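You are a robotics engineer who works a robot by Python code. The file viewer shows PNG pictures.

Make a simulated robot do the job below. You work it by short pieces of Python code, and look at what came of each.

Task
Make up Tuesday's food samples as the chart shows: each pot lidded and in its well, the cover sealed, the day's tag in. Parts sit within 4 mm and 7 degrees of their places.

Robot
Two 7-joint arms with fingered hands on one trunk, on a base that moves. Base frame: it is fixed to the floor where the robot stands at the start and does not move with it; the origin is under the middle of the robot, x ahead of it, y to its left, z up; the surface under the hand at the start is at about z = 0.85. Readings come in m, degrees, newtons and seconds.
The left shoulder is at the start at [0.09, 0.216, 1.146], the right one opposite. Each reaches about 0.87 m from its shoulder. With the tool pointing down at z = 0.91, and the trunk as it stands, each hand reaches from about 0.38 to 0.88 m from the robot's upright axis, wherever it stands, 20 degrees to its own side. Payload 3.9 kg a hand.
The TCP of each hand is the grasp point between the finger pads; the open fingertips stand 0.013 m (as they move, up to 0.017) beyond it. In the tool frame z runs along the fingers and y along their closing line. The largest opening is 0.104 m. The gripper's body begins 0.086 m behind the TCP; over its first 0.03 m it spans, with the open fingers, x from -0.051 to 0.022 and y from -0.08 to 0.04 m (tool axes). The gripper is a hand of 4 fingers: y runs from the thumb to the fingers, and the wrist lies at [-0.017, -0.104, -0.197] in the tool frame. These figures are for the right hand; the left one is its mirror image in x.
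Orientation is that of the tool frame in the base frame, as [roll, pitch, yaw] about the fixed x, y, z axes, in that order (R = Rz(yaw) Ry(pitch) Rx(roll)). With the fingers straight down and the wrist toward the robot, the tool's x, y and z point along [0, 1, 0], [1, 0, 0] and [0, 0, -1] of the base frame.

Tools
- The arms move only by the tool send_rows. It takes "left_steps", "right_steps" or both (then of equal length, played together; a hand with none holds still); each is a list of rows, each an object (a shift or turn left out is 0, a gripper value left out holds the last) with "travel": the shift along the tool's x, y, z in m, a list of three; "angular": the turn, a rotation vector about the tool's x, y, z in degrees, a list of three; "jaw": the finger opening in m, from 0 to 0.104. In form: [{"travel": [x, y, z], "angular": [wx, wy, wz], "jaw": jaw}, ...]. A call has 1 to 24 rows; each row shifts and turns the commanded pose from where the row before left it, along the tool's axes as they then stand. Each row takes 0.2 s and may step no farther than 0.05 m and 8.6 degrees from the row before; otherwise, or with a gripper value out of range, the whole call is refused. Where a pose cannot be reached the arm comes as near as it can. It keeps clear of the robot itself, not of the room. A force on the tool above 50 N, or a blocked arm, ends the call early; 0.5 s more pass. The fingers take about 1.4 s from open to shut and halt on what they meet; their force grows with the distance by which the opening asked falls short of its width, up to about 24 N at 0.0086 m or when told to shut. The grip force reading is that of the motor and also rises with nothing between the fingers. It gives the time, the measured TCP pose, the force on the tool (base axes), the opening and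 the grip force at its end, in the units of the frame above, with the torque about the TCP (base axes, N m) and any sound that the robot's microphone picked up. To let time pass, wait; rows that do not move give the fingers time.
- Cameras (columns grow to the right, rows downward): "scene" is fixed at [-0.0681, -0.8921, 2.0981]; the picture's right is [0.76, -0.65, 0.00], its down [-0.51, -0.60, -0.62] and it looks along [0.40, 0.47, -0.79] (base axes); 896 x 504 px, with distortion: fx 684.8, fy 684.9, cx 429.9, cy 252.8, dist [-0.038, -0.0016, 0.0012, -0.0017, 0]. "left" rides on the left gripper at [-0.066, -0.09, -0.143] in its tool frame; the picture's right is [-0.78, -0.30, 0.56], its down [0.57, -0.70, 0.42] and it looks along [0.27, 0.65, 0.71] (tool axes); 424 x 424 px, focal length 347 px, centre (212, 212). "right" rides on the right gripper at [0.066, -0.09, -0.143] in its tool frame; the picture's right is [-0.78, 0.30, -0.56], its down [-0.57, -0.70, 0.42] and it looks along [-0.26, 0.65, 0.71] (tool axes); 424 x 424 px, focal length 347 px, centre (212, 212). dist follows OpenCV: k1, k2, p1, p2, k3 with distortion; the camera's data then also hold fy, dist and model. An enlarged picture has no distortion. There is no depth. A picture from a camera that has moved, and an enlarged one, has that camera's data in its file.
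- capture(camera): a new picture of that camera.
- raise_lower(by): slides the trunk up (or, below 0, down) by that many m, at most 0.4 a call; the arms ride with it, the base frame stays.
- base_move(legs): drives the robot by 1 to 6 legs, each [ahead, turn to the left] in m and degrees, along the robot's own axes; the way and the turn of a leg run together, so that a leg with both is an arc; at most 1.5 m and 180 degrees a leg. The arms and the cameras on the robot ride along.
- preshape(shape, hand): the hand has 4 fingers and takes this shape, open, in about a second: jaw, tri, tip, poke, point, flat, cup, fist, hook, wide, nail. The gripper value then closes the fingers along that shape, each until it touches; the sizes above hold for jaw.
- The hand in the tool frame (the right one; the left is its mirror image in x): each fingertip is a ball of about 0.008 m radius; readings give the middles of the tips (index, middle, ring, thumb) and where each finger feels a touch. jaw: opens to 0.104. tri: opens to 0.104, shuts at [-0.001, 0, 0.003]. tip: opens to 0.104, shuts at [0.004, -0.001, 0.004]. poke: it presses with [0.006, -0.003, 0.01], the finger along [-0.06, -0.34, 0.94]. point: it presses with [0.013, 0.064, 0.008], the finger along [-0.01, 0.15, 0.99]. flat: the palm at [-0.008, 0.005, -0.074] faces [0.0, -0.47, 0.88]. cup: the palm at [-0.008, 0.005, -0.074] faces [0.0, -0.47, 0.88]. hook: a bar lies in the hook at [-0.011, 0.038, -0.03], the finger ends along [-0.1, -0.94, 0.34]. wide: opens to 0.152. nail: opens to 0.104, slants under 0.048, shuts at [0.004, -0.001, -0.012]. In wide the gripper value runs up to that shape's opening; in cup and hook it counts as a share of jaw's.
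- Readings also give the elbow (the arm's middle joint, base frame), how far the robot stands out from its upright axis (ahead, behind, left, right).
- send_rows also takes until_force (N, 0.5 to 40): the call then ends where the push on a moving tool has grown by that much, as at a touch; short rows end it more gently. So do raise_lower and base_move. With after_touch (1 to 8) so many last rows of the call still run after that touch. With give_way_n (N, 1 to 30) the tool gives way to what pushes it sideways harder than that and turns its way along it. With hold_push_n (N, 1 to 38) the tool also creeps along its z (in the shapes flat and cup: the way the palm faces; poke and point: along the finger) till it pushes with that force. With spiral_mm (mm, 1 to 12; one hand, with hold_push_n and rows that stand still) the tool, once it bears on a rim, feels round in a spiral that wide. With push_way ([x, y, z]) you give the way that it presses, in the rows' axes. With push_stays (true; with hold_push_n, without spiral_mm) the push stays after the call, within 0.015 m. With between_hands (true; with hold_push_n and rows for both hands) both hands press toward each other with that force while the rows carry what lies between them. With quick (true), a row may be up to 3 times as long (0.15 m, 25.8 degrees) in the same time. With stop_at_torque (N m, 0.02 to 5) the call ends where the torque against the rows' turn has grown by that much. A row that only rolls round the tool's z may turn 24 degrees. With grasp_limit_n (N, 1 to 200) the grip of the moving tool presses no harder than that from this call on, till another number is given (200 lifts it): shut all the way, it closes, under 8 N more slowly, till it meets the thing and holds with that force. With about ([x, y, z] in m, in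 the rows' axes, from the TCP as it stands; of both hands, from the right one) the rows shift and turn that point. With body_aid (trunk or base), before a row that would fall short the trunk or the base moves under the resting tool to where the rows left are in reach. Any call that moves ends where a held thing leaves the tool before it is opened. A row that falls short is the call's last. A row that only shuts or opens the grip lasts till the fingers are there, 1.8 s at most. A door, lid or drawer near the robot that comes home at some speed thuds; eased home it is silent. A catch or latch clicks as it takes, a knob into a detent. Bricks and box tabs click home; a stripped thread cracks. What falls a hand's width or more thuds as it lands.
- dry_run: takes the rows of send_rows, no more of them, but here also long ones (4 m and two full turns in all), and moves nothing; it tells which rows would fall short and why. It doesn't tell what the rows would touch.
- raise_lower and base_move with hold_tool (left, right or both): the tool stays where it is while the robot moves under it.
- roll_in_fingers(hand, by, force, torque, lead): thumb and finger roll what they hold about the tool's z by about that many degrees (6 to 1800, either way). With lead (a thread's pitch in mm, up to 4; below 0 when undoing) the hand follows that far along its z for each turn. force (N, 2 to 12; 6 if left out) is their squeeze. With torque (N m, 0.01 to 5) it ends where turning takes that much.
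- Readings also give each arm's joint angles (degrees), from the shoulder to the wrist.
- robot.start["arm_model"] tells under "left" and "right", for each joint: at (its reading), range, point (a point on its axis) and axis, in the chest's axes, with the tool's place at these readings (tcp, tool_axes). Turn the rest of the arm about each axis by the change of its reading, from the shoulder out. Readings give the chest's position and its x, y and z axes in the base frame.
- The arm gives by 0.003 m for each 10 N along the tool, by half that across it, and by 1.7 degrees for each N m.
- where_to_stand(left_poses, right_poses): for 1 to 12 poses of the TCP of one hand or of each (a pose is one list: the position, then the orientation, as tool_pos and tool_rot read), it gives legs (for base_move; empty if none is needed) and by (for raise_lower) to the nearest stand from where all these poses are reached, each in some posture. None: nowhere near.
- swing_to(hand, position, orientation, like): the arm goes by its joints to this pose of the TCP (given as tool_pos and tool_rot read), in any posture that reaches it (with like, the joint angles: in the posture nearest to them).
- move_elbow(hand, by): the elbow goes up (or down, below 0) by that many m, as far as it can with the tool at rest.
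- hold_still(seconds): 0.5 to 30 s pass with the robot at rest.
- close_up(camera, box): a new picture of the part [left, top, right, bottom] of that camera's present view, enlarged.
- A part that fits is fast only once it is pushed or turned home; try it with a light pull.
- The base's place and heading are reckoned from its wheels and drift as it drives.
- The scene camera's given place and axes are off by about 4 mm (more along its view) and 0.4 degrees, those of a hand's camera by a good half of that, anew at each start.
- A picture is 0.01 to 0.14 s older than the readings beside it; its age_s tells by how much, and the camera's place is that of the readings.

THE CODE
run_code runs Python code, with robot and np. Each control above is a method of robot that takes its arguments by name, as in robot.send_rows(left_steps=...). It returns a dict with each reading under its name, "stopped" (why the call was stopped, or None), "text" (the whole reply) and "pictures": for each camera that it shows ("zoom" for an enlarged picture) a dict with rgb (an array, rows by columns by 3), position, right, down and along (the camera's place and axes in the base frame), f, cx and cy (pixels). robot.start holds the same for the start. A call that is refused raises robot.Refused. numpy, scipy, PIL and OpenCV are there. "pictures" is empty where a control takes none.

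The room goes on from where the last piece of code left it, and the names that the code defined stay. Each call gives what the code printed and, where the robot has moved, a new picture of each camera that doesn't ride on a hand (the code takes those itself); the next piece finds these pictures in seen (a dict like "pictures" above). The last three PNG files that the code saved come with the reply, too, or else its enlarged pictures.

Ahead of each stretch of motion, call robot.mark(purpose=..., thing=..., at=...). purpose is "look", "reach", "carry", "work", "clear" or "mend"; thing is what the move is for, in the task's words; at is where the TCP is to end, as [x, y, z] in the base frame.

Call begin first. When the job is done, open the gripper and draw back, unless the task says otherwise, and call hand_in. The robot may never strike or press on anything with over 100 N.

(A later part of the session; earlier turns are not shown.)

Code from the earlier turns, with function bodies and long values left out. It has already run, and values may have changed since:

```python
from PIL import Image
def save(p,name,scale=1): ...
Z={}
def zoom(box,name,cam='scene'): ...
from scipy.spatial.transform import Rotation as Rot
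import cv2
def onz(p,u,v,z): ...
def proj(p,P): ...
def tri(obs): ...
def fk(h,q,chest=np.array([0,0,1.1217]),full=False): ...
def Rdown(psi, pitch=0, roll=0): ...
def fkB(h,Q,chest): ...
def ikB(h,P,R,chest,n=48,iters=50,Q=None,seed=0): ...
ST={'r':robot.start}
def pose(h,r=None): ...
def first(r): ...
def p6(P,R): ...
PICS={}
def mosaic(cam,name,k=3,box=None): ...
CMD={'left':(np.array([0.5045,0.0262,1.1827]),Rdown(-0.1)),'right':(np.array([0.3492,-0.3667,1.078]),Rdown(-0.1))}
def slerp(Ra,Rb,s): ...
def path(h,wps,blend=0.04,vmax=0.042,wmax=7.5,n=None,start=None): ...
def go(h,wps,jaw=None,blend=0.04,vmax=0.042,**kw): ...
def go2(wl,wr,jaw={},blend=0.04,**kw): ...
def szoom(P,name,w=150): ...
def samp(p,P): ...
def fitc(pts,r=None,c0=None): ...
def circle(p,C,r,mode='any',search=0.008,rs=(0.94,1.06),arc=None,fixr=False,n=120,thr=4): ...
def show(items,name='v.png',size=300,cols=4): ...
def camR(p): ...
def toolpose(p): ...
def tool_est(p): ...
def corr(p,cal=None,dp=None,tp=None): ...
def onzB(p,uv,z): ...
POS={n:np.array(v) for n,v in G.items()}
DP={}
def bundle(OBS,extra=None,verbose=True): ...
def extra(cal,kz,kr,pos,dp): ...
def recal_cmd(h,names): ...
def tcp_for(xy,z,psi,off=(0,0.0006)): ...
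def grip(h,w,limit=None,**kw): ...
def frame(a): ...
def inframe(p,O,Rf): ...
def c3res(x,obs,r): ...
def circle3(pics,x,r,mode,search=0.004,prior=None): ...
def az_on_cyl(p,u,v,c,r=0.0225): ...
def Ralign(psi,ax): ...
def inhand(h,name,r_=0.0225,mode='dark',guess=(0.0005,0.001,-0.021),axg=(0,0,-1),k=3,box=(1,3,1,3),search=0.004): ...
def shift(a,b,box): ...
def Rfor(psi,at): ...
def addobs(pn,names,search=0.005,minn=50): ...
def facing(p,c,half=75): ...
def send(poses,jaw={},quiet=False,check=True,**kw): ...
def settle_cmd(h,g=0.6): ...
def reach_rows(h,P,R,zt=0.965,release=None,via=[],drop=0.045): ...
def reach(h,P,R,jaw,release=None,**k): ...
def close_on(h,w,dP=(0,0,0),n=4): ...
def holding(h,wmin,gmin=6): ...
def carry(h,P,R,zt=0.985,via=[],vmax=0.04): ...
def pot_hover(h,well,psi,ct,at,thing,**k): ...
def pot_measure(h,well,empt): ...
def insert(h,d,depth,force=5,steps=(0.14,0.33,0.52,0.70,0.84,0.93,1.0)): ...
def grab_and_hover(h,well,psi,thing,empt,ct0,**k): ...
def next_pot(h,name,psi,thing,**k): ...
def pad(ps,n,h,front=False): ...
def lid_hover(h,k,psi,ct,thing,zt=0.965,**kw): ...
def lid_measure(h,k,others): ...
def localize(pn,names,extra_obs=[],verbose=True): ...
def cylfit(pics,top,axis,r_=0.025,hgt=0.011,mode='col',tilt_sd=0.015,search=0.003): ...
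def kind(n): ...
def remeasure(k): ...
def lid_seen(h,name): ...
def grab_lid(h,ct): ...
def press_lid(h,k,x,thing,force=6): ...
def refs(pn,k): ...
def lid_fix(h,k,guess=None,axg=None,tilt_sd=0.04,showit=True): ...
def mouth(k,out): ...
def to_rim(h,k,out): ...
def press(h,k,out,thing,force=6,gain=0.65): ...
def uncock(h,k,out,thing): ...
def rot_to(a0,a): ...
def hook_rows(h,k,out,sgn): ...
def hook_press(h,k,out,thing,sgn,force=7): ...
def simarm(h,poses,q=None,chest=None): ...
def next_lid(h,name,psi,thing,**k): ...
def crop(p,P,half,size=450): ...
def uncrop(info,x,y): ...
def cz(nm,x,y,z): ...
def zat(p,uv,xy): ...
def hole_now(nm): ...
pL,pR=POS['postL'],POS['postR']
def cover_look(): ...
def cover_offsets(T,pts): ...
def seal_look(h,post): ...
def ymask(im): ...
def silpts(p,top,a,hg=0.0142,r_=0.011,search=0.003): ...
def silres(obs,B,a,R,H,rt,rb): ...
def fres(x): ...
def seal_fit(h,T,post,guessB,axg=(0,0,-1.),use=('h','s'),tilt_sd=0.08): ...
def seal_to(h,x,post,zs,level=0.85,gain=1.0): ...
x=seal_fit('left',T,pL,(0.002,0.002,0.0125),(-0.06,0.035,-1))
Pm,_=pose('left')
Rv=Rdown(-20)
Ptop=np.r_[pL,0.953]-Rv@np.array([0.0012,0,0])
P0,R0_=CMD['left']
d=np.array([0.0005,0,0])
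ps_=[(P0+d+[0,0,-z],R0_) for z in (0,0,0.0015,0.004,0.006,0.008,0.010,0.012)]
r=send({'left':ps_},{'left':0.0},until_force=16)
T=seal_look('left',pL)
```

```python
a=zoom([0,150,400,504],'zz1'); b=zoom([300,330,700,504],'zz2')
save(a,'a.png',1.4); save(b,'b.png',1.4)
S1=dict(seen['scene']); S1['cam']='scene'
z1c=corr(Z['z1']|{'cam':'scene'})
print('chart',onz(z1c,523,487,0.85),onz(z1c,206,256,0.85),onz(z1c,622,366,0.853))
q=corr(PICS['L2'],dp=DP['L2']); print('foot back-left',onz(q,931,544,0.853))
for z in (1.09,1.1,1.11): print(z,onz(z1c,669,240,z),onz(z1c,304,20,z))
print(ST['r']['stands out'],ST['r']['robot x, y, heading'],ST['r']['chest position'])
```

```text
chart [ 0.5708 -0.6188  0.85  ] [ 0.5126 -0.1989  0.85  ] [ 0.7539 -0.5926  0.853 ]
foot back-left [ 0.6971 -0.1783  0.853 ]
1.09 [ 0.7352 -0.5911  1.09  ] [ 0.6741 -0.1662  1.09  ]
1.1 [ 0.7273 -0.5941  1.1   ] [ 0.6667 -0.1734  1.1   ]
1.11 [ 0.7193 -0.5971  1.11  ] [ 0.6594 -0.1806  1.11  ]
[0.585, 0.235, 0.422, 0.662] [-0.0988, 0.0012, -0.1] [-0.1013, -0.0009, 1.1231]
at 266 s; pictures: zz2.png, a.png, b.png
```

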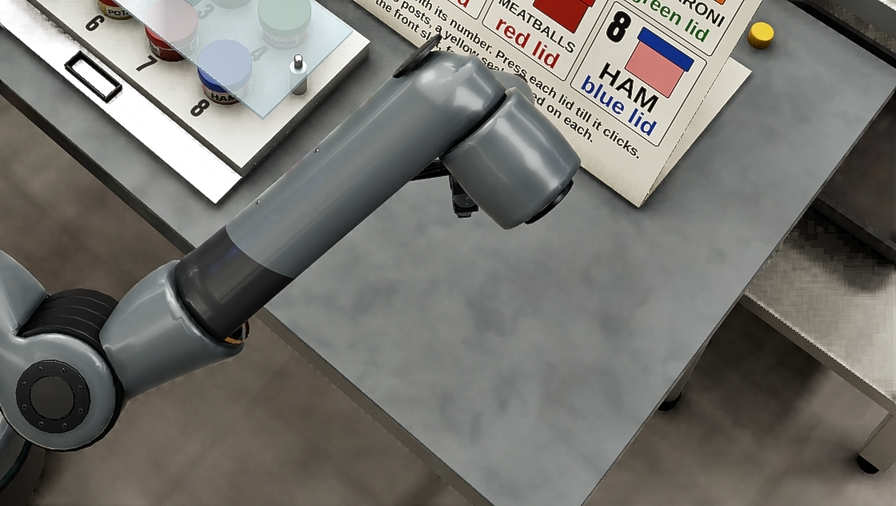

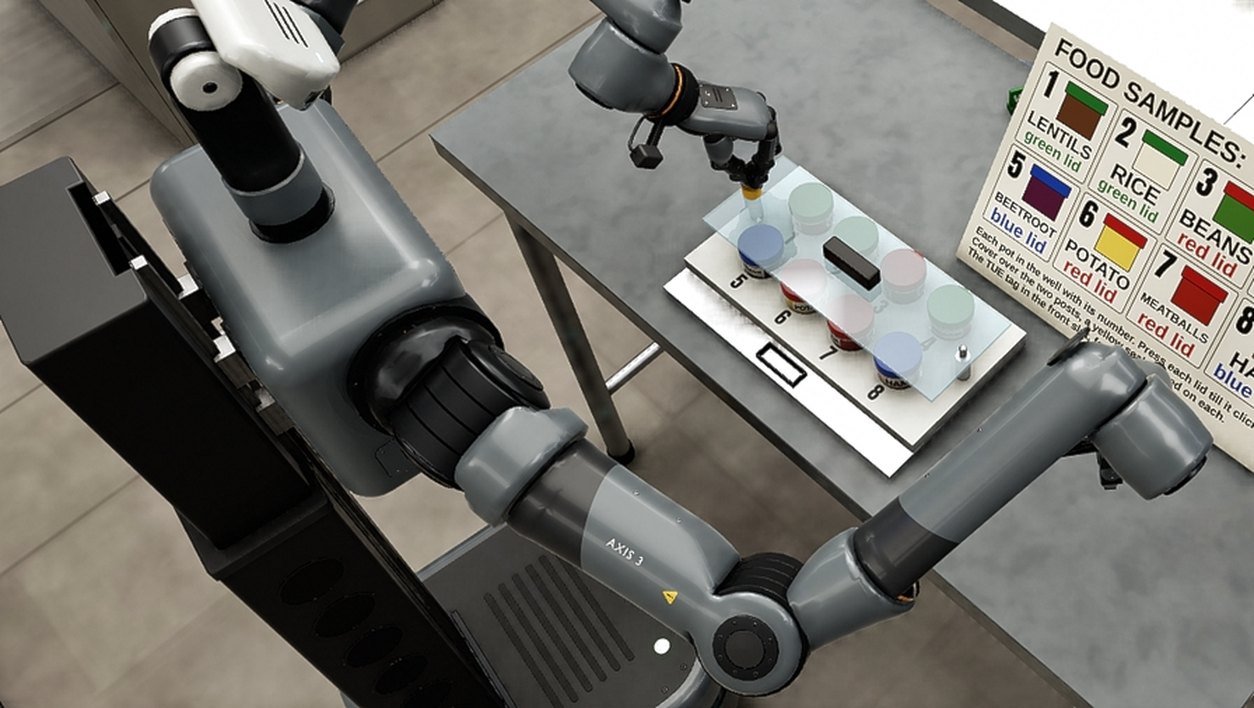

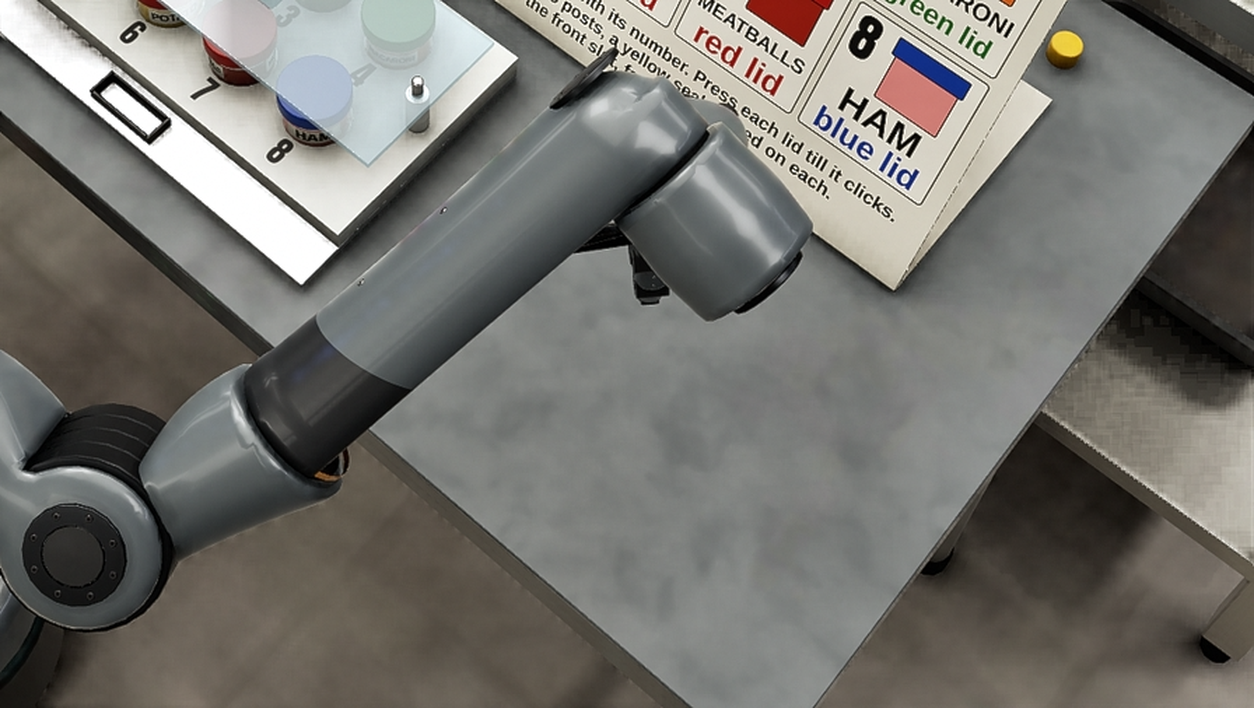

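```python
print(robot.start['arm_model'])
p=robot.capture(camera='scene')['pictures']['scene']
Image.fromarray(p['rgb']).resize((1792,1008),Image.LANCZOS).save('s.png')
```

```text
{'left': {'at': [102.13, 48.67, -58.09, 76.1, -105.01, 92.26, -132.29], 'range': [[-66.0, 170.0], [-23.0, 147.0], [-147.0, 147.0], [2.0, 144.0], [-164.0, 164.0], [-115.0, 115.0], [-172.0, 172.0]], 'point': [[0.0698, 0.1536, 0.0001], [0.0899, 0.2158, 0.0238], [0.1622, 0.2545, 0.0521], [0.3406, 0.3188, 0.1289], [0.4184, 0.2573, 0.1833], [0.501, 0.0446, 0.257], [0.5341, 0.0446, 0.2131]], 'axis': [[0.0, -0.9554, -0.2954], [-0.2102, -0.2888, 0.934], [-0.8337, -0.446, -0.3256], [0.4484, -0.2026, -0.8706], [-0.5132, 0.7391, -0.4363], [0.5907, 0.673, 0.4452], [-0.6019, 0.0001, 0.7986]], 'slides': [False, False, False, False, False, False, False], 'tcp': [0.6054, 0.0278, 0.0605], 'tool_axes': [[-0.0001, 1.0, -0.0001], [1.0, 0.0001, 0.0001], [0.0001, -0.0002, -1.0]]}, 'right': {'at': [49.21, 138.47, -38.6, 137.47, 111.53, -44.9, 31.34], 'range': [[-66.0, 170.0], [-23.0, 147.0], [-147.0, 147.0], [2.0, 144.0], [-164.0, 164.0], [-115.0, 115.0], [-172.0, 172.0]], 'point': [[0.0698, -0.1534, 0.0001], [0.0854, -0.2208, 0.0069], [0.0513, -0.283, 0.0569], [-0.0011, -0.435, 0.1834], [0.1101, -0.4146, 0.1801], [0.346, -0.3821, 0.1524], [0.3791, -0.3821, 0.1085]], 'axis': [[0.0, -0.9553, 0.2956], [-0.6532, -0.2238, -0.7234], [-0.3932, -0.7162, 0.5766], [-0.0983, 0.6563, 0.7481], [0.9078, 0.3672, -0.2029], [0.4155, -0.854, 0.3132], [0.6019, 0.0, -0.7986]], 'slides': [False, False, False, False, False, False, False], 'tcp': [0.4505, -0.3653, -0.0442], 'tool_axes': [[-0.0001, 1.0, -0.0001], [1.0, 0.0001, 0.0001], [0.0001, -0.0001, -1.0]]}}
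at 266 s; pictures: s.png
```

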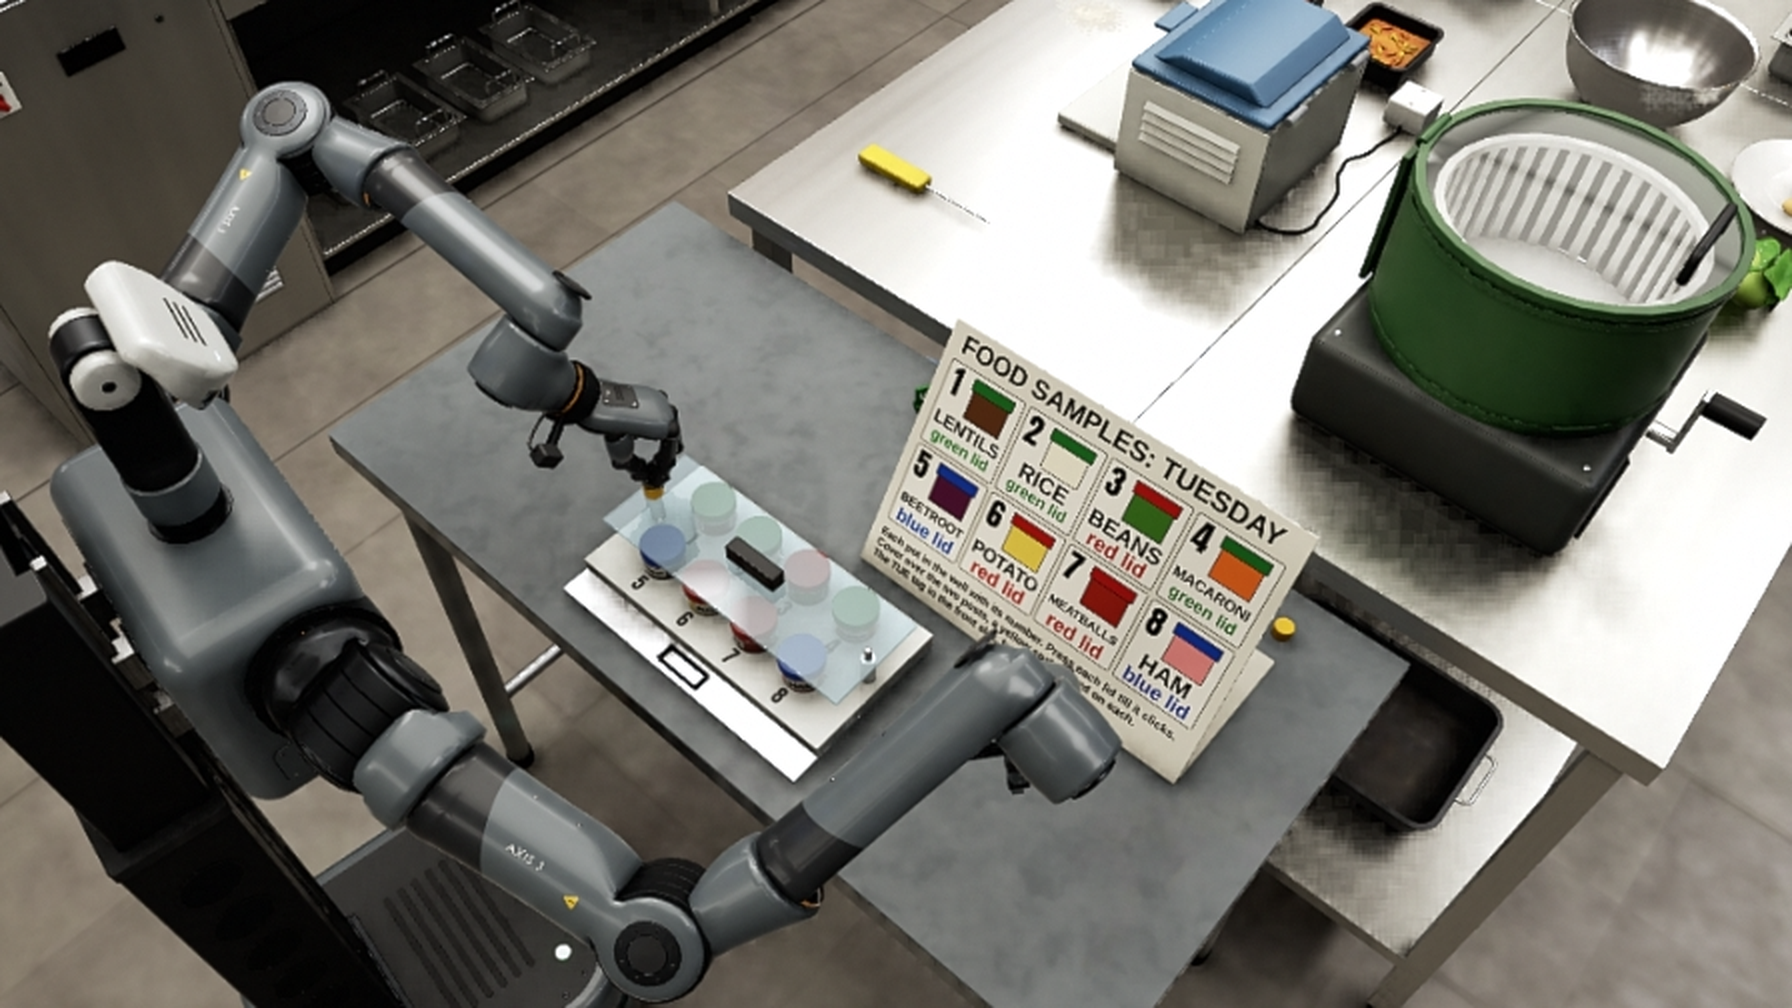

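```python
print({k:v for k,v in robot.start.items() if k not in('pictures','arm_model','text')})
print(list(Z.keys())[-10:], list(PICS.keys())[-30:])
save(Z['zz1'],'a.png'); save(Z['zz2'],'b.png')
```

```text
{'stopped': None, 't': 0.0, 'left_tool_pos': [0.605, 0.0279, 1.1827], 'left_tool_rot': [-179.9, 0.0, 90.0], 'left_force': [-0.3, 0.3, -0.2], 'left_ft_torque': [0.0, 0.03, 0.05], 'left_width': 0.1036, 'left_grip_force': 0.0, 'left_shape': 'jaw', 'left_fingertips': [[-0.0113, 0.0591, 0.0028], [0.0111, 0.0601, 0.0038], [0.0352, 0.0589, 0.0005], [-0.0003, -0.0599, 0.0007]], 'left_joint angles': [102.1, 48.7, -58.1, 76.1, -105.0, 92.3, -132.3], 'left_elbow': [0.3413, 0.3213, 1.2506], 'right_tool_pos': [0.4509, -0.3663, 1.078], 'right_tool_rot': [180.0, 0.0, 90.0], 'right_force': [0.6, -0.3, -0.3], 'right_ft_torque': [0.01, 0.03, 0.01], 'right_width': 0.1038, 'right_grip_force': 0.1, 'right_shape': 'jaw', 'right_fingertips': [[0.012, 0.0593, 0.0018], [-0.0103, 0.06, 0.0032], [-0.0359, 0.0588, 0.0001], [-0.0003, -0.06, 0.0007]], 'right_joint angles': [49.2, 138.5, -38.6, 137.5, 111.5, -44.9, 31.3], 'right_elbow': [-0.0008, -0.4342, 1.3062], 'trunk travel left (down, up)': [-0.575, 0.365], 'robot x, y, heading': [-0.0032, -0.0012, 0.3], 'stands out': [0.683, 0.235, 0.393, 0.513], 'chest position': [-0.0001, -0.0003, 1.1217], 'chest axes': [[1.0, 0.0, -0.0002], [0.0, 1.0, 0.0001], [0.0002, -0.0001, 1.0]]}
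['zf', 'lz0', 'rz0', 'rz1', 'z1', 'lz1', 'lz2', 'rz2', 'zz1', 'zz2'] ['H14', 'H15', 'H16', 'H17', 'H18', 'H19', 'H20', 'H21', 'H22', 'LC1', 'H23', 'H24', 'H25', 'H26', 'S_all', 'RP1', 'V_hn', 'V_hf', 'V_hd', 'V_pL', 'V_pR', 'V_sL', 'V_sR', 'V_slot', 'LC2', 'tmp', 'LC3', 'tmpL', 'tmpR', 'seal0']
at 266 s; pictures: a.png, b.png
```

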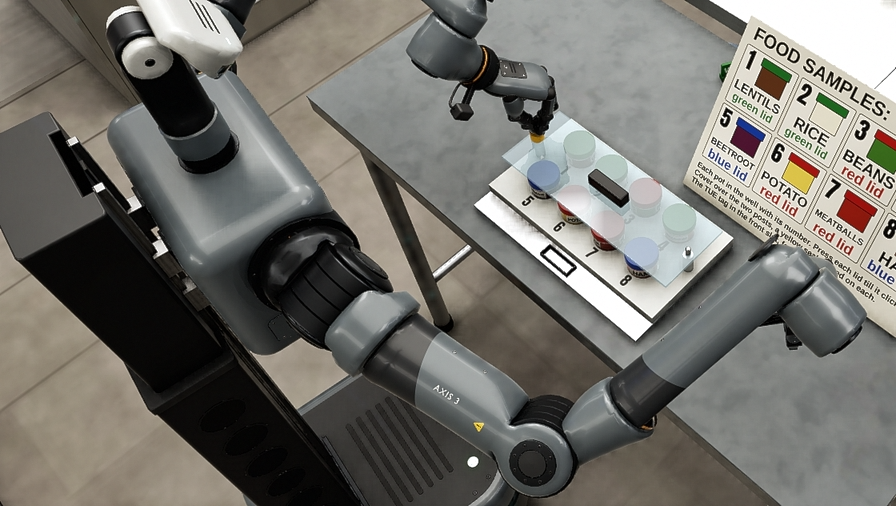

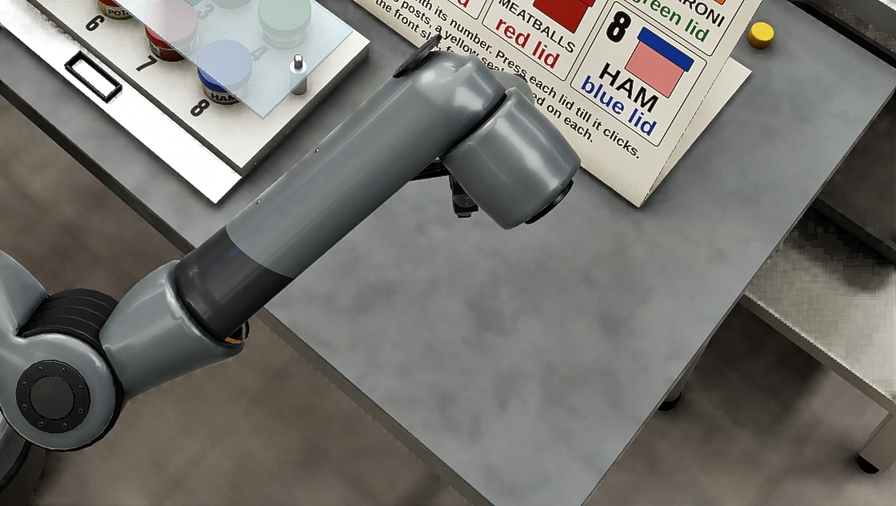

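```python
p0=robot.start['pictures']['scene']
im0=Image.fromarray(p0['rgb']).crop((0,150,448,504)).resize((1344,1062),Image.LANCZOS); im0.save('a.png')
z=robot.close_up(camera='scene',box=[0,280,398,504])['pictures']['zoom']; z=dict(z); z['cam']='scene'; z['cx']-=.5; z['cy']-=.5; PICS['base']=z
g=(255*(z['rgb']/255.)**0.6).astype(np.uint8)
Image.fromarray(g).resize((1792,1008),Image.LANCZOS).save('b.png')
print(z['rgb'].shape)
```

```text
(506, 896, 3)
at 266 s; pictures: a.png, b.png
```

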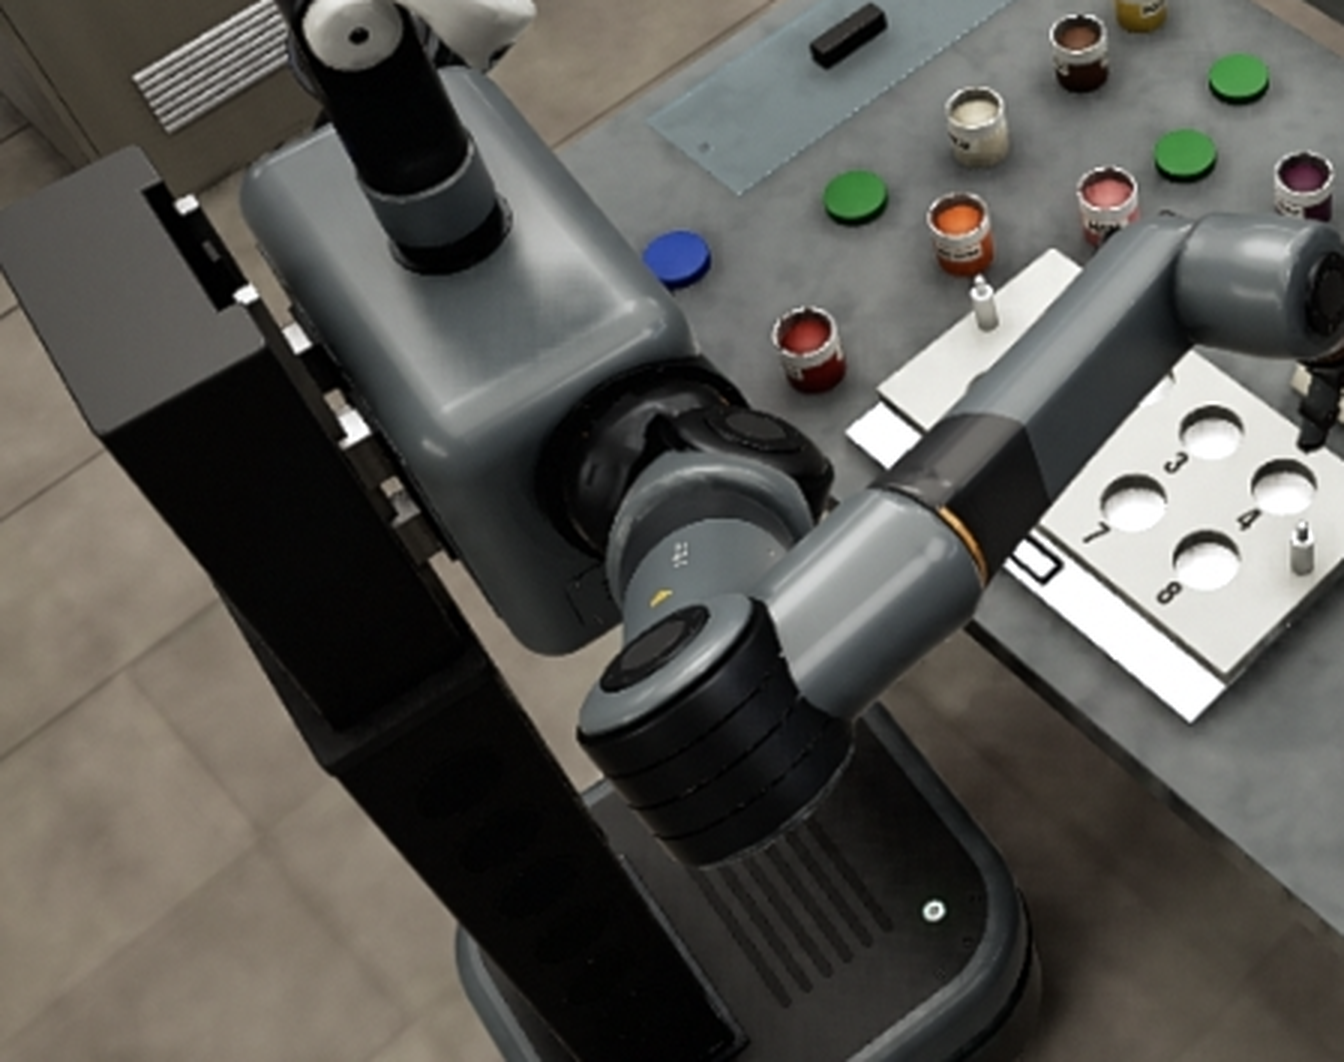

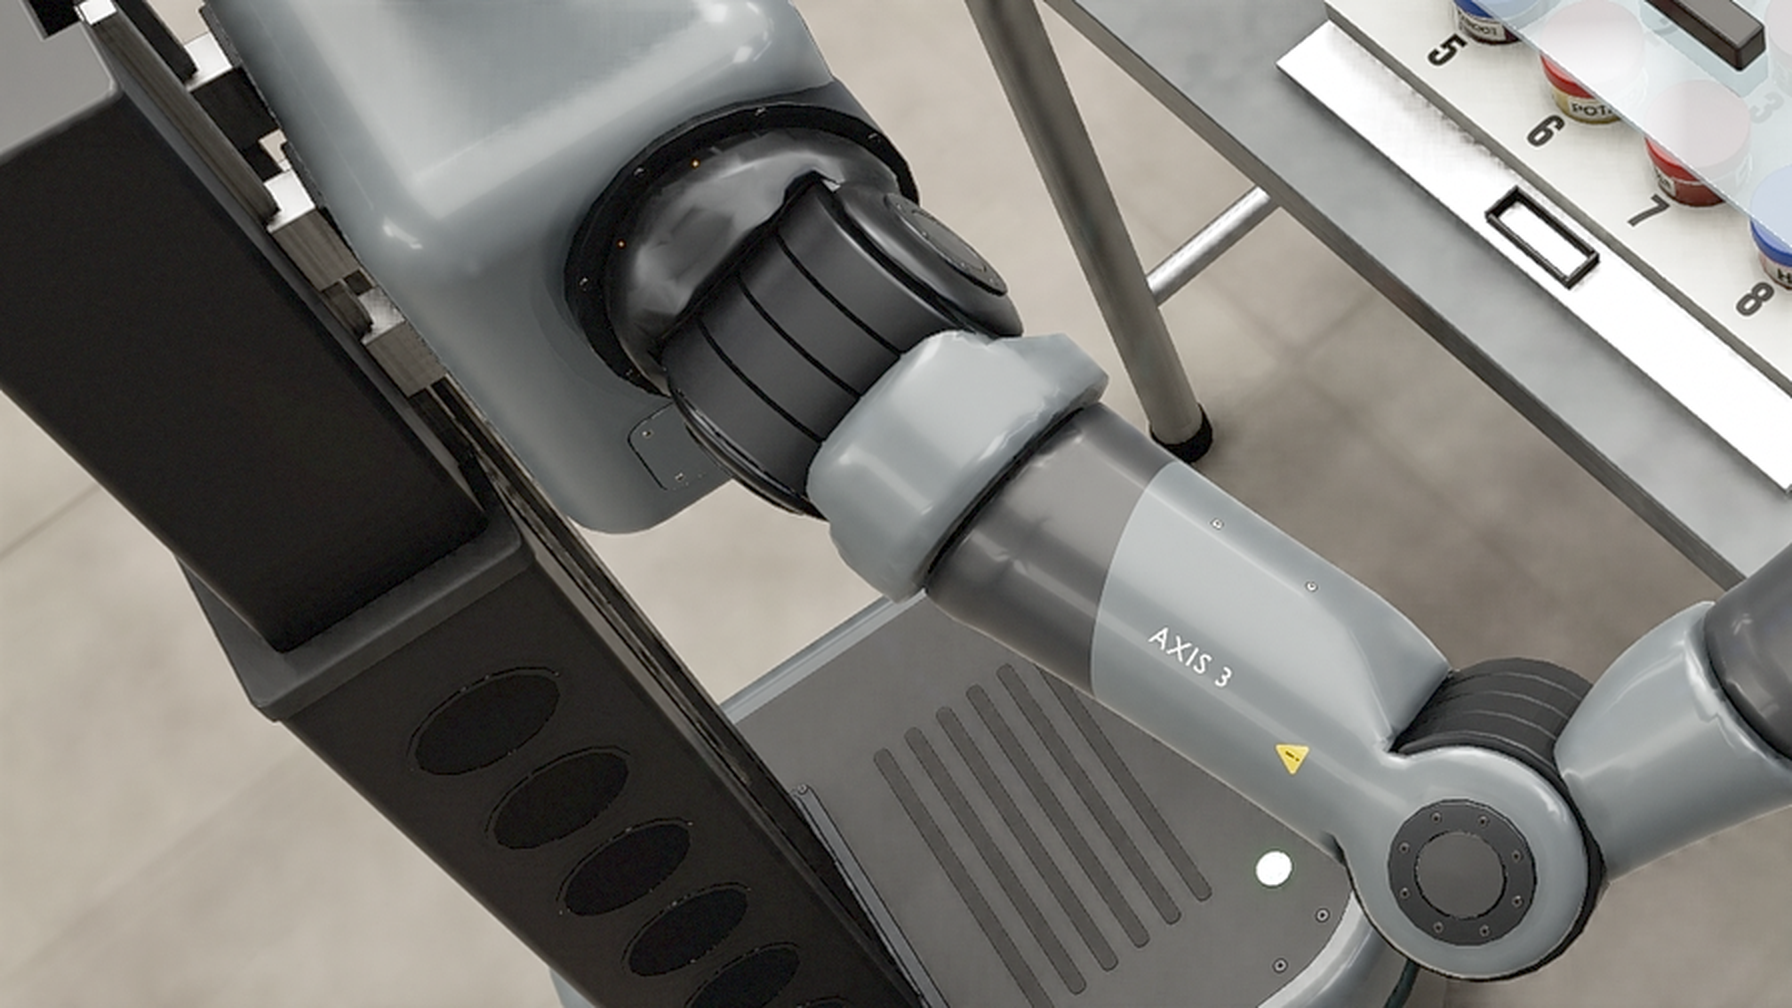

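```python
A=dict(robot.start['pictures']['scene']); A['cam']='scene'; A=corr(A); Bp=corr(PICS['base']); Bq=dict(Bp); Bq['position']=Bp['position']+np.array([0.1012,0.0006,0])
a=lambda u,v:((u+.5)/3-.5,(v+.5)/3-.5+150); b=lambda u,v:((u+.5)/2-.5,(v+.5)*506/1008-.5)
for nm,ua,ub in [('dot',(933,910),(1273,868)),('trunk bottom back right',(555,657),(620,533)),('col step',(330,770),(272,718)),('col step front',(487,658),(528,545)),('col top fr',(263,345),(115,92))]:
    print(nm,tri([(A,*a(*ua)),(Bq,*b(*ub))]))
for uv in [(880,705),(1020,890),(1030,960),(980,1030),(457,945),(585,795),(748,1040)]: print(uv,onz(A,*a(*uv),0.25),onz(A,*a(*uv),0.28))
print('trunk front top',[onz(Bq,*b(830,70),z) for z in (1.15,1.2)])
print('leg foot',onz(Bp,*b(1183,440),0.01))
z=corr(dict(Z['zz2'],cam='scene')); print('legs',onz(z,668,404,0.0),onz(z,868,465,0.0))
```

```text
dot (array([ 0.1492, -0.0974,  0.2064]), [np.float64(0.0011483845969233403), np.float64(0.0011483845969233564)])
trunk bottom back right (array([-0.0266, -0.1205,  0.9527]), [np.float64(0.00048475180930934877), np.float64(0.0004847518093092839)])
col step (array([-0.1709, -0.0886,  0.9302]), [np.float64(0.0014574942375838809), np.float64(0.0014574942375836862)])
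col step front (array([-0.0596, -0.0836,  0.933 ]), [np.float64(0.0027283767284960593), np.float64(0.0027283767284960103)])
col top fr (array([-0.0688, -0.0714,  1.2637]), [np.float64(0.00034407524356539523), np.float64(0.00034407524356524924)])
(880, 705) [0.2227 0.0953 0.25  ] [0.2179 0.0793 0.28  ]
(1020, 890) [ 0.2177 -0.1509  0.25  ] [ 0.2131 -0.1629  0.28  ]
(1030, 960) [ 0.1857 -0.2115  0.25  ] [ 0.1815 -0.2226  0.28  ]
(980, 1030) [ 0.1135 -0.2351  0.25  ] [ 0.1106 -0.2458  0.28  ]
(457, 945) [-0.2141  0.1404  0.25  ] [-0.2118  0.1236  0.28  ]
(585, 795) [-0.05    0.1981  0.25  ] [-0.0503  0.1804  0.28  ]
(748, 1040) [-0.0517 -0.1087  0.25  ] [-0.052  -0.1215  0.28  ]
trunk front top [array([ 0.1286, -0.1251,  1.15  ]), array([ 0.1236, -0.1656,  1.2   ])]
leg foot [0.1871 0.3103 0.01  ]
legs [ 0.8082 -0.6596  0.    ] [ 0.9521 -0.8896  0.    ]
at 266 s; pictures: none, as the robot has not moved
```

```python
r=ST['r']; ch=np.array(r['chest position'])
outs=[]
for h in ('right','left'):
    P,Rt,pts,axs=fk(h,r[h+'_joint angles'],ch,True)
    p=corr(szoom(pts[5],'tmp',230)); im=p['rgb'].copy()
    for i in range(7):
        uv=proj(p,pts[i]); cv2.circle(im,tuple(int(x) for x in uv),4,(255,0,0),-1); cv2.putText(im,str(i+1),tuple(int(x)+4 for x in uv),0,0.6,(255,255,0),2)
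        if i>=4:
            for s in np.arange(-0.1,0.101,0.025):
                cv2.circle(im,tuple(int(x) for x in proj(p,pts[i]+s*axs[i])),2,[(0,255,0),(0,255,255),(255,0,255)][i-4] if s>0 else (255,255,255),-1)
    cv2.circle(im,tuple(int(x) for x in proj(p,P)),4,(0,0,255),-1)
    d=(pts[5]-p['position'])@p['along']; cv2.circle(im,tuple(int(x) for x in proj(p,pts[5])),int(p['f']*0.05/d),(255,128,0),1)
    outs.append(im); print(h,pts,axs[4:])
Image.fromarray(np.vstack(outs)).save('a.png')
```

```text
right [[-0.0315 -0.1543  1.1232]
 [-0.024  -0.2234  1.1245]
 [-0.0028 -0.3007  1.0912]
 [ 0.0701 -0.4823  1.0317]
 [ 0.1634 -0.525   1.0794]
 [ 0.3594 -0.6155  1.1836]
 [ 0.3826 -0.592   1.1396]] [[ 0.8141 -0.1512  0.5607]
 [ 0.1204 -0.9007 -0.4175]
 [ 0.4214  0.4272 -0.8   ]]
left [[-0.0315  0.1527  1.1232]
 [-0.0113  0.215   1.1465]
 [ 0.055   0.2634  1.1747]
 [ 0.2277  0.3525  1.2387]
 [ 0.2752  0.2508  1.2246]
 [ 0.2655  0.0258  1.1422]
 [ 0.297   0.0142  1.0987]] [[-0.1739  0.964   0.201 ]
 [ 0.8126  0.0252  0.5822]
 [-0.5734  0.2121  0.7913]]
at 266 s; pictures: a.png
```

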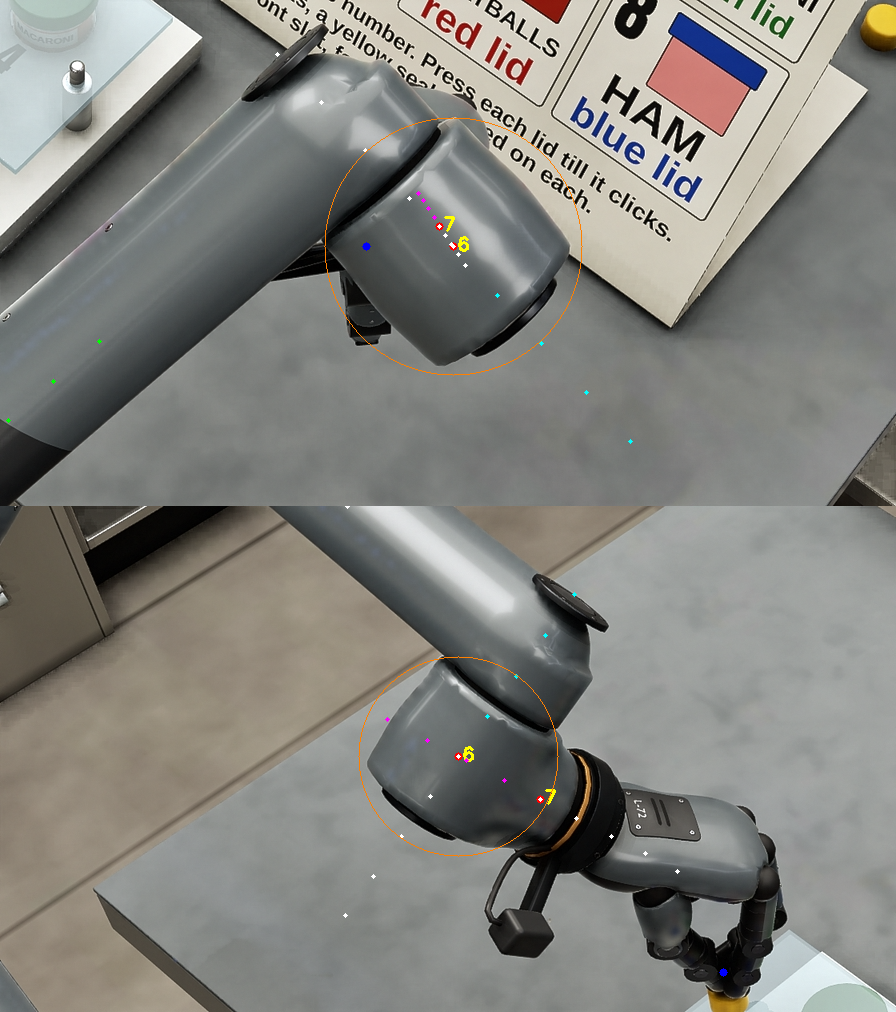

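```python
CH=np.array([[0.5126,-0.1989,0.85],[0.5708,-0.6188,0.85],[0.719,-0.597,1.11],[0.659,-0.181,1.11]])
def Rz(t): return Rot.from_euler('z',t,degrees=True).as_matrix()
HS=np.array([[-0.017,-0.071,-0.153,0.04],[-0.014,-0.035,-0.11,0.042],[-0.014,0.0,-0.088,0.042],[-0.014,0.025,-0.06,0.036],[0,-0.045,-0.06,0.025],[0.066,-0.09,-0.143,0.028]])
def spheres(h,Q,chest,th=0):
    p,Rt,pts,axs=fkB(h,Q,np.zeros(3)); s=1 if h=='left' else -1
    fe=pts[:,5]+s*0.065*axs[:,5]; C=[];Rr=[]
    for u in np.linspace(0.3,1,5): C.append(pts[:,1]+(pts[:,3]-pts[:,1])*u); Rr.append(0.055)
    for u in np.linspace(0,1,9): C.append(pts[:,4]+(fe-pts[:,4])*u); Rr.append(0.039 if u<1 else 0.045)
    C.append(pts[:,5]); Rr.append(0.051)
    for x in HS: C.append(p+Rt@(x[:3]*[-s,1,1])); Rr.append(x[3])
    C=np.stack(C,1)@Rz(th).T+chest
    return C,np.array(Rr)
def dchart(C):
    e1=CH[1]-CH[0]; L1=np.linalg.norm(e1); e1=e1/L1; e2=CH[3]-CH[0]; e2=e2-(e2@e1)*e1; L2=np.linalg.norm(e2); e2/=L2
    d=C-CH[0]; q=np.clip(d@e1,0,L1)[...,None]*e1+np.clip(d@e2,0,L2)[...,None]*e2
    return np.linalg.norm(d-q,axis=-1)-0.003
def clear(h,Q,chest,th=0):
    C,Rr=spheres(h,Q,chest,th); 
    dc=(dchart(C)-Rr).min(1); dt=(C[:,:15,2]-Rr[:15]-0.945).min(1)
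    return dc,dt
def solve(h,P,R,base,dz,n=32,Q=None,iters=40):
    chest=np.array([base[0],base[1],1.1217+dz]); M=Rz(base[2]).T
    Q,e,m,pts=ikB(h,M@(np.array(P)-chest),M@R,np.zeros(3),n=n,iters=iters,Q=Q)
    k=e<0.002; Q=Q[k]; m=m[k]
    if not len(Q): return None
    dc,dt=clear(h,Q,chest,base[2]); return Q,m,dc,dt,pts[k][:,3]@Rz(base[2]).T+chest
def summ(s,sign):
    if s is None: return '      --       '
    Q,m,dc,dt,el=s; k=(Q[:,5]*sign>0)
    if not k.any(): return '      --       '
    sc=np.where(k,np.minimum(np.minimum(m/200,dc),dt),-9); i=sc.argmax()
    return 'm%3.0f c%4.0f j4%4.0f'%(m[i],dc[i]*1e3,Q[i,3])
PS=np.r_[POS['sealR'],0.8665]
import time; t=time.time()
for base in [(0.19,-0.30,0),(0.19,-0.38,0),(0.2,-0.3,10),(0.15,-0.4,15),(0.22,-0.3,5)]:
    for dz in (0.06,0.15):
        print(base,dz,' | '.join('%d: '%psi+summ(solve('right',PS,Rdown(psi),base,dz,n=24),-1) for psi in (60,80,100,120)))
print(time.time()-t)
```

```text
(0.19, -0.3, 0) 0.06 60: m 18 c -17 j4  73 | 80: m 45 c   8 j4  82 | 100: m 33 c  16 j4  70 | 120: m 23 c   5 j4  57
(0.19, -0.3, 0) 0.15 60: m  5 c  -3 j4  68 | 80: m  2 c  31 j4  55 | 100: m 36 c   9 j4  58 | 120: m 25 c  -5 j4  40
(0.19, -0.38, 0) 0.06 60: m  2 c  -3 j4  84 | 80: m 50 c   6 j4  89 | 100: m 38 c  26 j4  77 | 120: m 28 c  25 j4  64
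(0.19, -0.38, 0) 0.15 60: m  6 c  -3 j4  73 | 80: m  4 c  32 j4  62 | 100: m 41 c  23 j4  66 | 120: m 30 c  15 j4  50
(0.2, -0.3, 10) 0.06 60: m 41 c -21 j4 103 | 80: m 48 c   9 j4  93 | 100: m 36 c  21 j4  83 | 120: m 27 c  15 j4  75
(0.2, -0.3, 10) 0.15 60: m  2 c  -3 j4  79 | 80: m 53 c  10 j4  85 | 100: m 40 c  17 j4  74 | 120: m 31 c  12 j4  64
(0.15, -0.4, 15) 0.06 60: m 19 c -21 j4  82 | 80: m 51 c   6 j4  92 | 100: m 39 c  27 j4  80 | 120: m 29 c  27 j4  69
(0.15, -0.4, 15) 0.15 60: m  4 c  -3 j4  77 | 80: m  3 c  32 j4  66 | 100: m 43 c  24 j4  70 | 120: m 32 c  20 j4  57
(0.22, -0.3, 5) 0.06 60: m 40 c -22 j4 104 | 80: m 48 c  10 j4  95 | 100: m 37 c  22 j4  85 | 120: m 28 c  19 j4  77
(0.22, -0.3, 5) 0.15 60: m  3 c  -3 j4  81 | 80: m 53 c   9 j4  86 | 100: m 41 c  19 j4  76 | 120: m 31 c  15 j4  66
2.9788384437561035
at 266 s; pictures: none, as the robot has not moved
```

```python
TAG=np.array([0.7513,-0.1655,0.877]); TH=2.7
SLOT=np.array([0.2697,-0.198,0.885])
def Rtag(kind,head,rho):
    """kind 'thick': pinch along heading head; rho leans the wrist toward tool +x"""
    return Rdown(head)@Rot.from_euler('y',-rho,degrees=True).as_matrix()
print('wrist dir',Rtag('',0,30)@np.array([0,0,-1.]))
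t=time.time()
for base in [(0.19,-0.30,0),(0.19,-0.2,0),(0.12,-0.25,0),(0.19,-0.38,0)]:
    for dz in (0.1,):
        print(base,dz)
        for sign in(-1,1):
            print('  thick',sign,' | '.join('%d: '%rho+summ(solve('left',TAG,Rtag('',TH,rho),base,dz,n=24),sign) for rho in (10,20,30,40)))
            print('  ends ',sign,' | '.join('%d: '%rho+summ(solve('left',TAG,Rtag('',TH-90,rho),base,dz,n=24),sign) for rho in (-15,0,15,30)))
print('place')
for base in [(-0.11,-0.30,0),(-0.2,-0.3,0),(-0.05,-0.3,0),(-0.11,-0.45,20),(-0.1,-0.2,0)]:
    for dz in (0.1,0.25):
        print(base,dz)
        for sign in(-1,1):
            print('  thick',sign,' | '.join('%d: '%rho+summ(solve('left',SLOT,Rtag('',188,rho),base,dz,n=24),sign) for rho in (10,20,30,40)))
            print('  ends ',sign,' | '.join('%d: '%rho+summ(solve('left',SLOT,Rtag('',98,rho),base,dz,n=24),sign) for rho in (-15,0,15,30)))
print(time.time()-t)
```

```text
wrist dir [0.    0.5   0.866]
(0.19, -0.3, 0) 0.1
  thick -1 10: m 28 c  -5 j4 116 | 20: m 27 c   9 j4 117 | 30: m 28 c  17 j4 116 | 40: m 30 c  37 j4 114
  ends  -1 -15: m  6 c  64 j4  92 | 0: m 48 c  52 j4  96 | 15: m 33 c  94 j4  79 | 30: m 17 c 105 j4  56
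  thick 1 10: m 33 c   8 j4 105 | 20: m 36 c   9 j4 103 | 30: m 43 c  17 j4 101 | 40: m 46 c  37 j4  97
  ends  1 -15: m 56 c  79 j4  88 | 0: m 62 c  91 j4  75 | 15: m 49 c 108 j4  60 | 30: m 10 c  12 j4  56
(0.19, -0.2, 0) 0.1
  thick -1 10: m 34 c  -3 j4 110 | 20: m 33 c   9 j4 111 | 30: m 32 c  17 j4 112 | 40: m 33 c  37 j4 111
  ends  -1 -15: m 10 c  58 j4  89 | 0: m 50 c  53 j4  94 | 15: m 35 c  96 j4  77 | 30: m 19 c 118 j4  53
  thick 1 10: m 32 c   8 j4  99 | 20: m 21 c   9 j4 102 | 30: m 28 c  17 j4 102 | 40: m 35 c  37 j4  98
  ends  1 -15: m 57 c  79 j4  86 | 0: m 61 c  91 j4  73 | 15: m 51 c 108 j4  58 | 30: m  7 c  48 j4  53
(0.12, -0.25, 0) 0.1
  thick -1 10: m 44 c  -4 j4 100 | 20: m 44 c   9 j4 100 | 30: m 44 c  17 j4 100 | 40: m 32 c  37 j4  82
  ends  -1 -15: m  7 c  54 j4  72 | 0: m 50 c  53 j4  73 | 15: m 28 c  80 j4  45 | 30:       --       
  thick 1 10: m 42 c   8 j4  85 | 20: m 43 c   9 j4  86 | 30: m 48 c  17 j4  84 | 40: m 34 c  37 j4  81
  ends  1 -15: m 64 c  79 j4  69 | 0: m 50 c  91 j4  52 | 15: m 15 c  61 j4  43 | 30:       --       
(0.19, -0.38, 0) 0.1
  thick -1 10: m 27 c -13 j4 117 | 20: m 28 c   9 j4 116 | 30: m 30 c  17 j4 114 | 40: m 32 c  37 j4 112
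  ends  -1 -15: m 39 c  24 j4 105 | 0: m 50 c  56 j4  92 | 15: m 30 c  83 j4  75 | 30: m 22 c  88 j4  49
  thick 1 10: m 40 c   8 j4 104 | 20: m 38 c   9 j4 100 | 30: m 15 c  17 j4  95 | 40: m  3 c  37 j4  91
  ends  1 -15: m 58 c  79 j4  86 | 0: m 60 c  91 j4  74 | 15: m 43 c 108 j4  56 | 30: m 25 c 122 j4  31
place
(-0.11, -0.3, 0) 0.1
  thick -1 10: m 30 c 176 j4 109 | 20: m 27 c 170 j4 104 | 30: m 22 c 161 j4  98 | 40: m 18 c 150 j4  90
  ends  -1 -15:       --        | 0:       --        | 15: m 13 c 244 j4 131 | 30: m 11 c 256 j4 133
  thick 1 10: m 33 c 131 j4  90 | 20: m 28 c 123 j4  85 | 30: m 24 c 115 j4  79 | 40: m 19 c 106 j4  72
  ends  1 -15: m 21 c 167 j4  95 | 0: m 18 c 208 j4 104 | 15: m 20 c 244 j4 109 | 30: m 16 c 256 j4 111
(-0.11, -0.3, 0) 0.25
  thick -1 10: m 34 c 176 j4  91 | 20: m 30 c 170 j4  84 | 30: m 24 c 161 j4  75 | 40: m 18 c 150 j4  63
  ends  -1 -15:       --        | 0: m  6 c 208 j4  85 | 15: m 25 c 244 j4 110 | 30: m 20 c 256 j4 110
  thick 1 10: m 37 c 137 j4  69 | 20: m 32 c 128 j4  62 | 30: m 25 c 121 j4  52 | 40: m 18 c 112 j4  40
  ends  1 -15: m 26 c 167 j4  75 | 0: m 30 c 208 j4  84 | 15: m 30 c 244 j4  89 | 30: m 13 c 256 j4 108
(-0.2, -0.3, 0) 0.1
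  thick -1 10: m 24 c 176 j4  86 | 20: m 21 c 170 j4  79 | 30: m 14 c 161 j4  72 | 40: m 10 c 150 j4  62
  ends  -1 -15:       --        | 0:       --        | 15: m 15 c 244 j4 116 | 30: m 14 c 256 j4 120
  thick 1 10: m 25 c 142 j4  67 | 20: m 21 c 134 j4  61 | 30: m 15 c 127 j4  53 | 40: m  9 c 119 j4  44
  ends  1 -15: m 20 c 167 j4  75 | 0: m 23 c 208 j4  86 | 15: m 25 c 244 j4  94 | 30: m 12 c 256 j4 100
(-0.2, -0.3, 0) 0.25
  thick -1 10: m 27 c 176 j4  63 | 20: m 22 c 170 j4  52 | 30: m 13 c 161 j4  33 | 40:       --       
  ends  -1 -15: m  2 c 167 j4  55 | 0: m  6 c 208 j4  68 | 15: m 17 c 244 j4  96 | 30: m 25 c 256 j4  97
  thick 1 10: m 28 c 152 j4  40 | 20: m 22 c 144 j4  27 | 30: m  7 c 148 j4   9 | 40:       --       
  ends  1 -15: m 25 c 167 j4  52 | 0: m 31 c 208 j4  66 | 15: m 26 c 244 j4  75 | 30: m 26 c 256 j4  78
(-0.05, -0.3, 0) 0.1
  thick -1 10: m 22 c 176 j4 122 | 20: m 27 c 170 j4 117 | 30: m 26 c 161 j4 111 | 40: m 22 c 150 j4 104
  ends  -1 -15:       --        | 0:       --        | 15: m  6 c 244 j4 138 | 30: m  5 c 256 j4 139
  thick 1 10: m 37 c 125 j4 103 | 20: m 20 c 124 j4  99 | 30: m 25 c 113 j4  93 | 40: m 24 c 100 j4  85
  ends  1 -15: m 27 c 167 j4 106 | 0: m 31 c 208 j4 113 | 15: m 16 c 244 j4 117 | 30: m 19 c 256 j4 117
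(-0.05, -0.3, 0) 0.25
  thick -1 10: m 17 c 176 j4 103 | 20: m 34 c 170 j4  97 | 30: m 28 c 161 j4  90 | 40: m 23 c 150 j4  80
  ends  -1 -15: m  0 c 167 j4  86 | 0: m 17 c 208 j4 114 | 15: m 23 c 244 j4 117 | 30: m 17 c 256 j4 115
  thick 1 10: m 42 c 130 j4  82 | 20: m 36 c 122 j4  75 | 30: m 30 c 114 j4  68 | 40: m 24 c 104 j4  58
  ends  1 -15: m 16 c 167 j4  87 | 0: m 28 c 208 j4  93 | 15: m 23 c 244 j4  96 | 30: m 17 c 256 j4 115
(-0.11, -0.45, 20) 0.1
  thick -1 10: m 24 c 176 j4  96 | 20: m 23 c 170 j4  92 | 30: m 20 c 161 j4  88 | 40: m 17 c 150 j4  82
  ends  -1 -15: m 10 c 167 j4 111 | 0: m  0 c 208 j4 121 | 15: m 10 c 244 j4 108 | 30: m 10 c 256 j4 134
  thick 1 10: m 25 c 151 j4  76 | 20: m 22 c 140 j4  73 | 30: m 19 c 131 j4  68 | 40:       --       
  ends  1 -15: m 21 c 167 j4  89 | 0: m 29 c 208 j4 100 | 15: m 30 c 244 j4 109 | 30: m  6 c 256 j4 119
(-0.11, -0.45, 20) 0.25
  thick -1 10: m 28 c 176 j4  75 | 20: m 25 c 170 j4  70 | 30: m 21 c 161 j4  63 | 40: m 16 c 150 j4  51
  ends  -1 -15: m 10 c 167 j4  91 | 0: m 13 c 208 j4  83 | 15: m 15 c 244 j4 108 | 30: m 20 c 256 j4 109
  thick 1 10: m 29 c 158 j4  52 | 20: m 25 c 147 j4  46 | 30: m 20 c 139 j4  38 | 40: m  0 c 134 j4  28
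  ends  1 -15: m 29 c 167 j4  68 | 0: m 32 c 208 j4  81 | 15: m 32 c 244 j4  90 | 30: m 28 c 256 j4  94
(-0.1, -0.2, 0) 0.1
  thick -1 10: m 31 c 176 j4 100 | 20: m 26 c 170 j4  93 | 30: m 20 c 161 j4  84 | 40: m 15 c 150 j4  74
  ends  -1 -15:       --        | 0:       --        | 15: m 28 c 244 j4 116 | 30: m 26 c 256 j4 118
  thick 1 10: m 35 c 127 j4  81 | 20: m 29 c 120 j4  74 | 30: m 23 c 113 j4  66 | 40: m 16 c 104 j4  57
  ends  1 -15: m 17 c 167 j4  84 | 0: m 18 c 208 j4  90 | 15: m 18 c 244 j4  94 | 30: m 16 c 256 j4  96
(-0.1, -0.2, 0) 0.25
  thick -1 10: m 34 c 176 j4  80 | 20: m 28 c 170 j4  70 | 30: m 20 c 161 j4  57 | 40: m  9 c 150 j4  35
  ends  -1 -15:       --        | 0: m 13 c 208 j4  92 | 15: m 26 c 244 j4  96 | 30: m 21 c 256 j4  95
  thick 1 10: m 38 c 133 j4  58 | 20: m 30 c 126 j4  48 | 30: m 21 c 120 j4  33 | 40: m  1 c 122 j4  12
  ends  1 -15: m 25 c 167 j4  60 | 0: m 27 c 208 j4  69 | 15: m 24 c 244 j4  73 | 30: m 17 c 256 j4  73
12.828569173812866
at 266 s; pictures: none, as the robot has not moved
```

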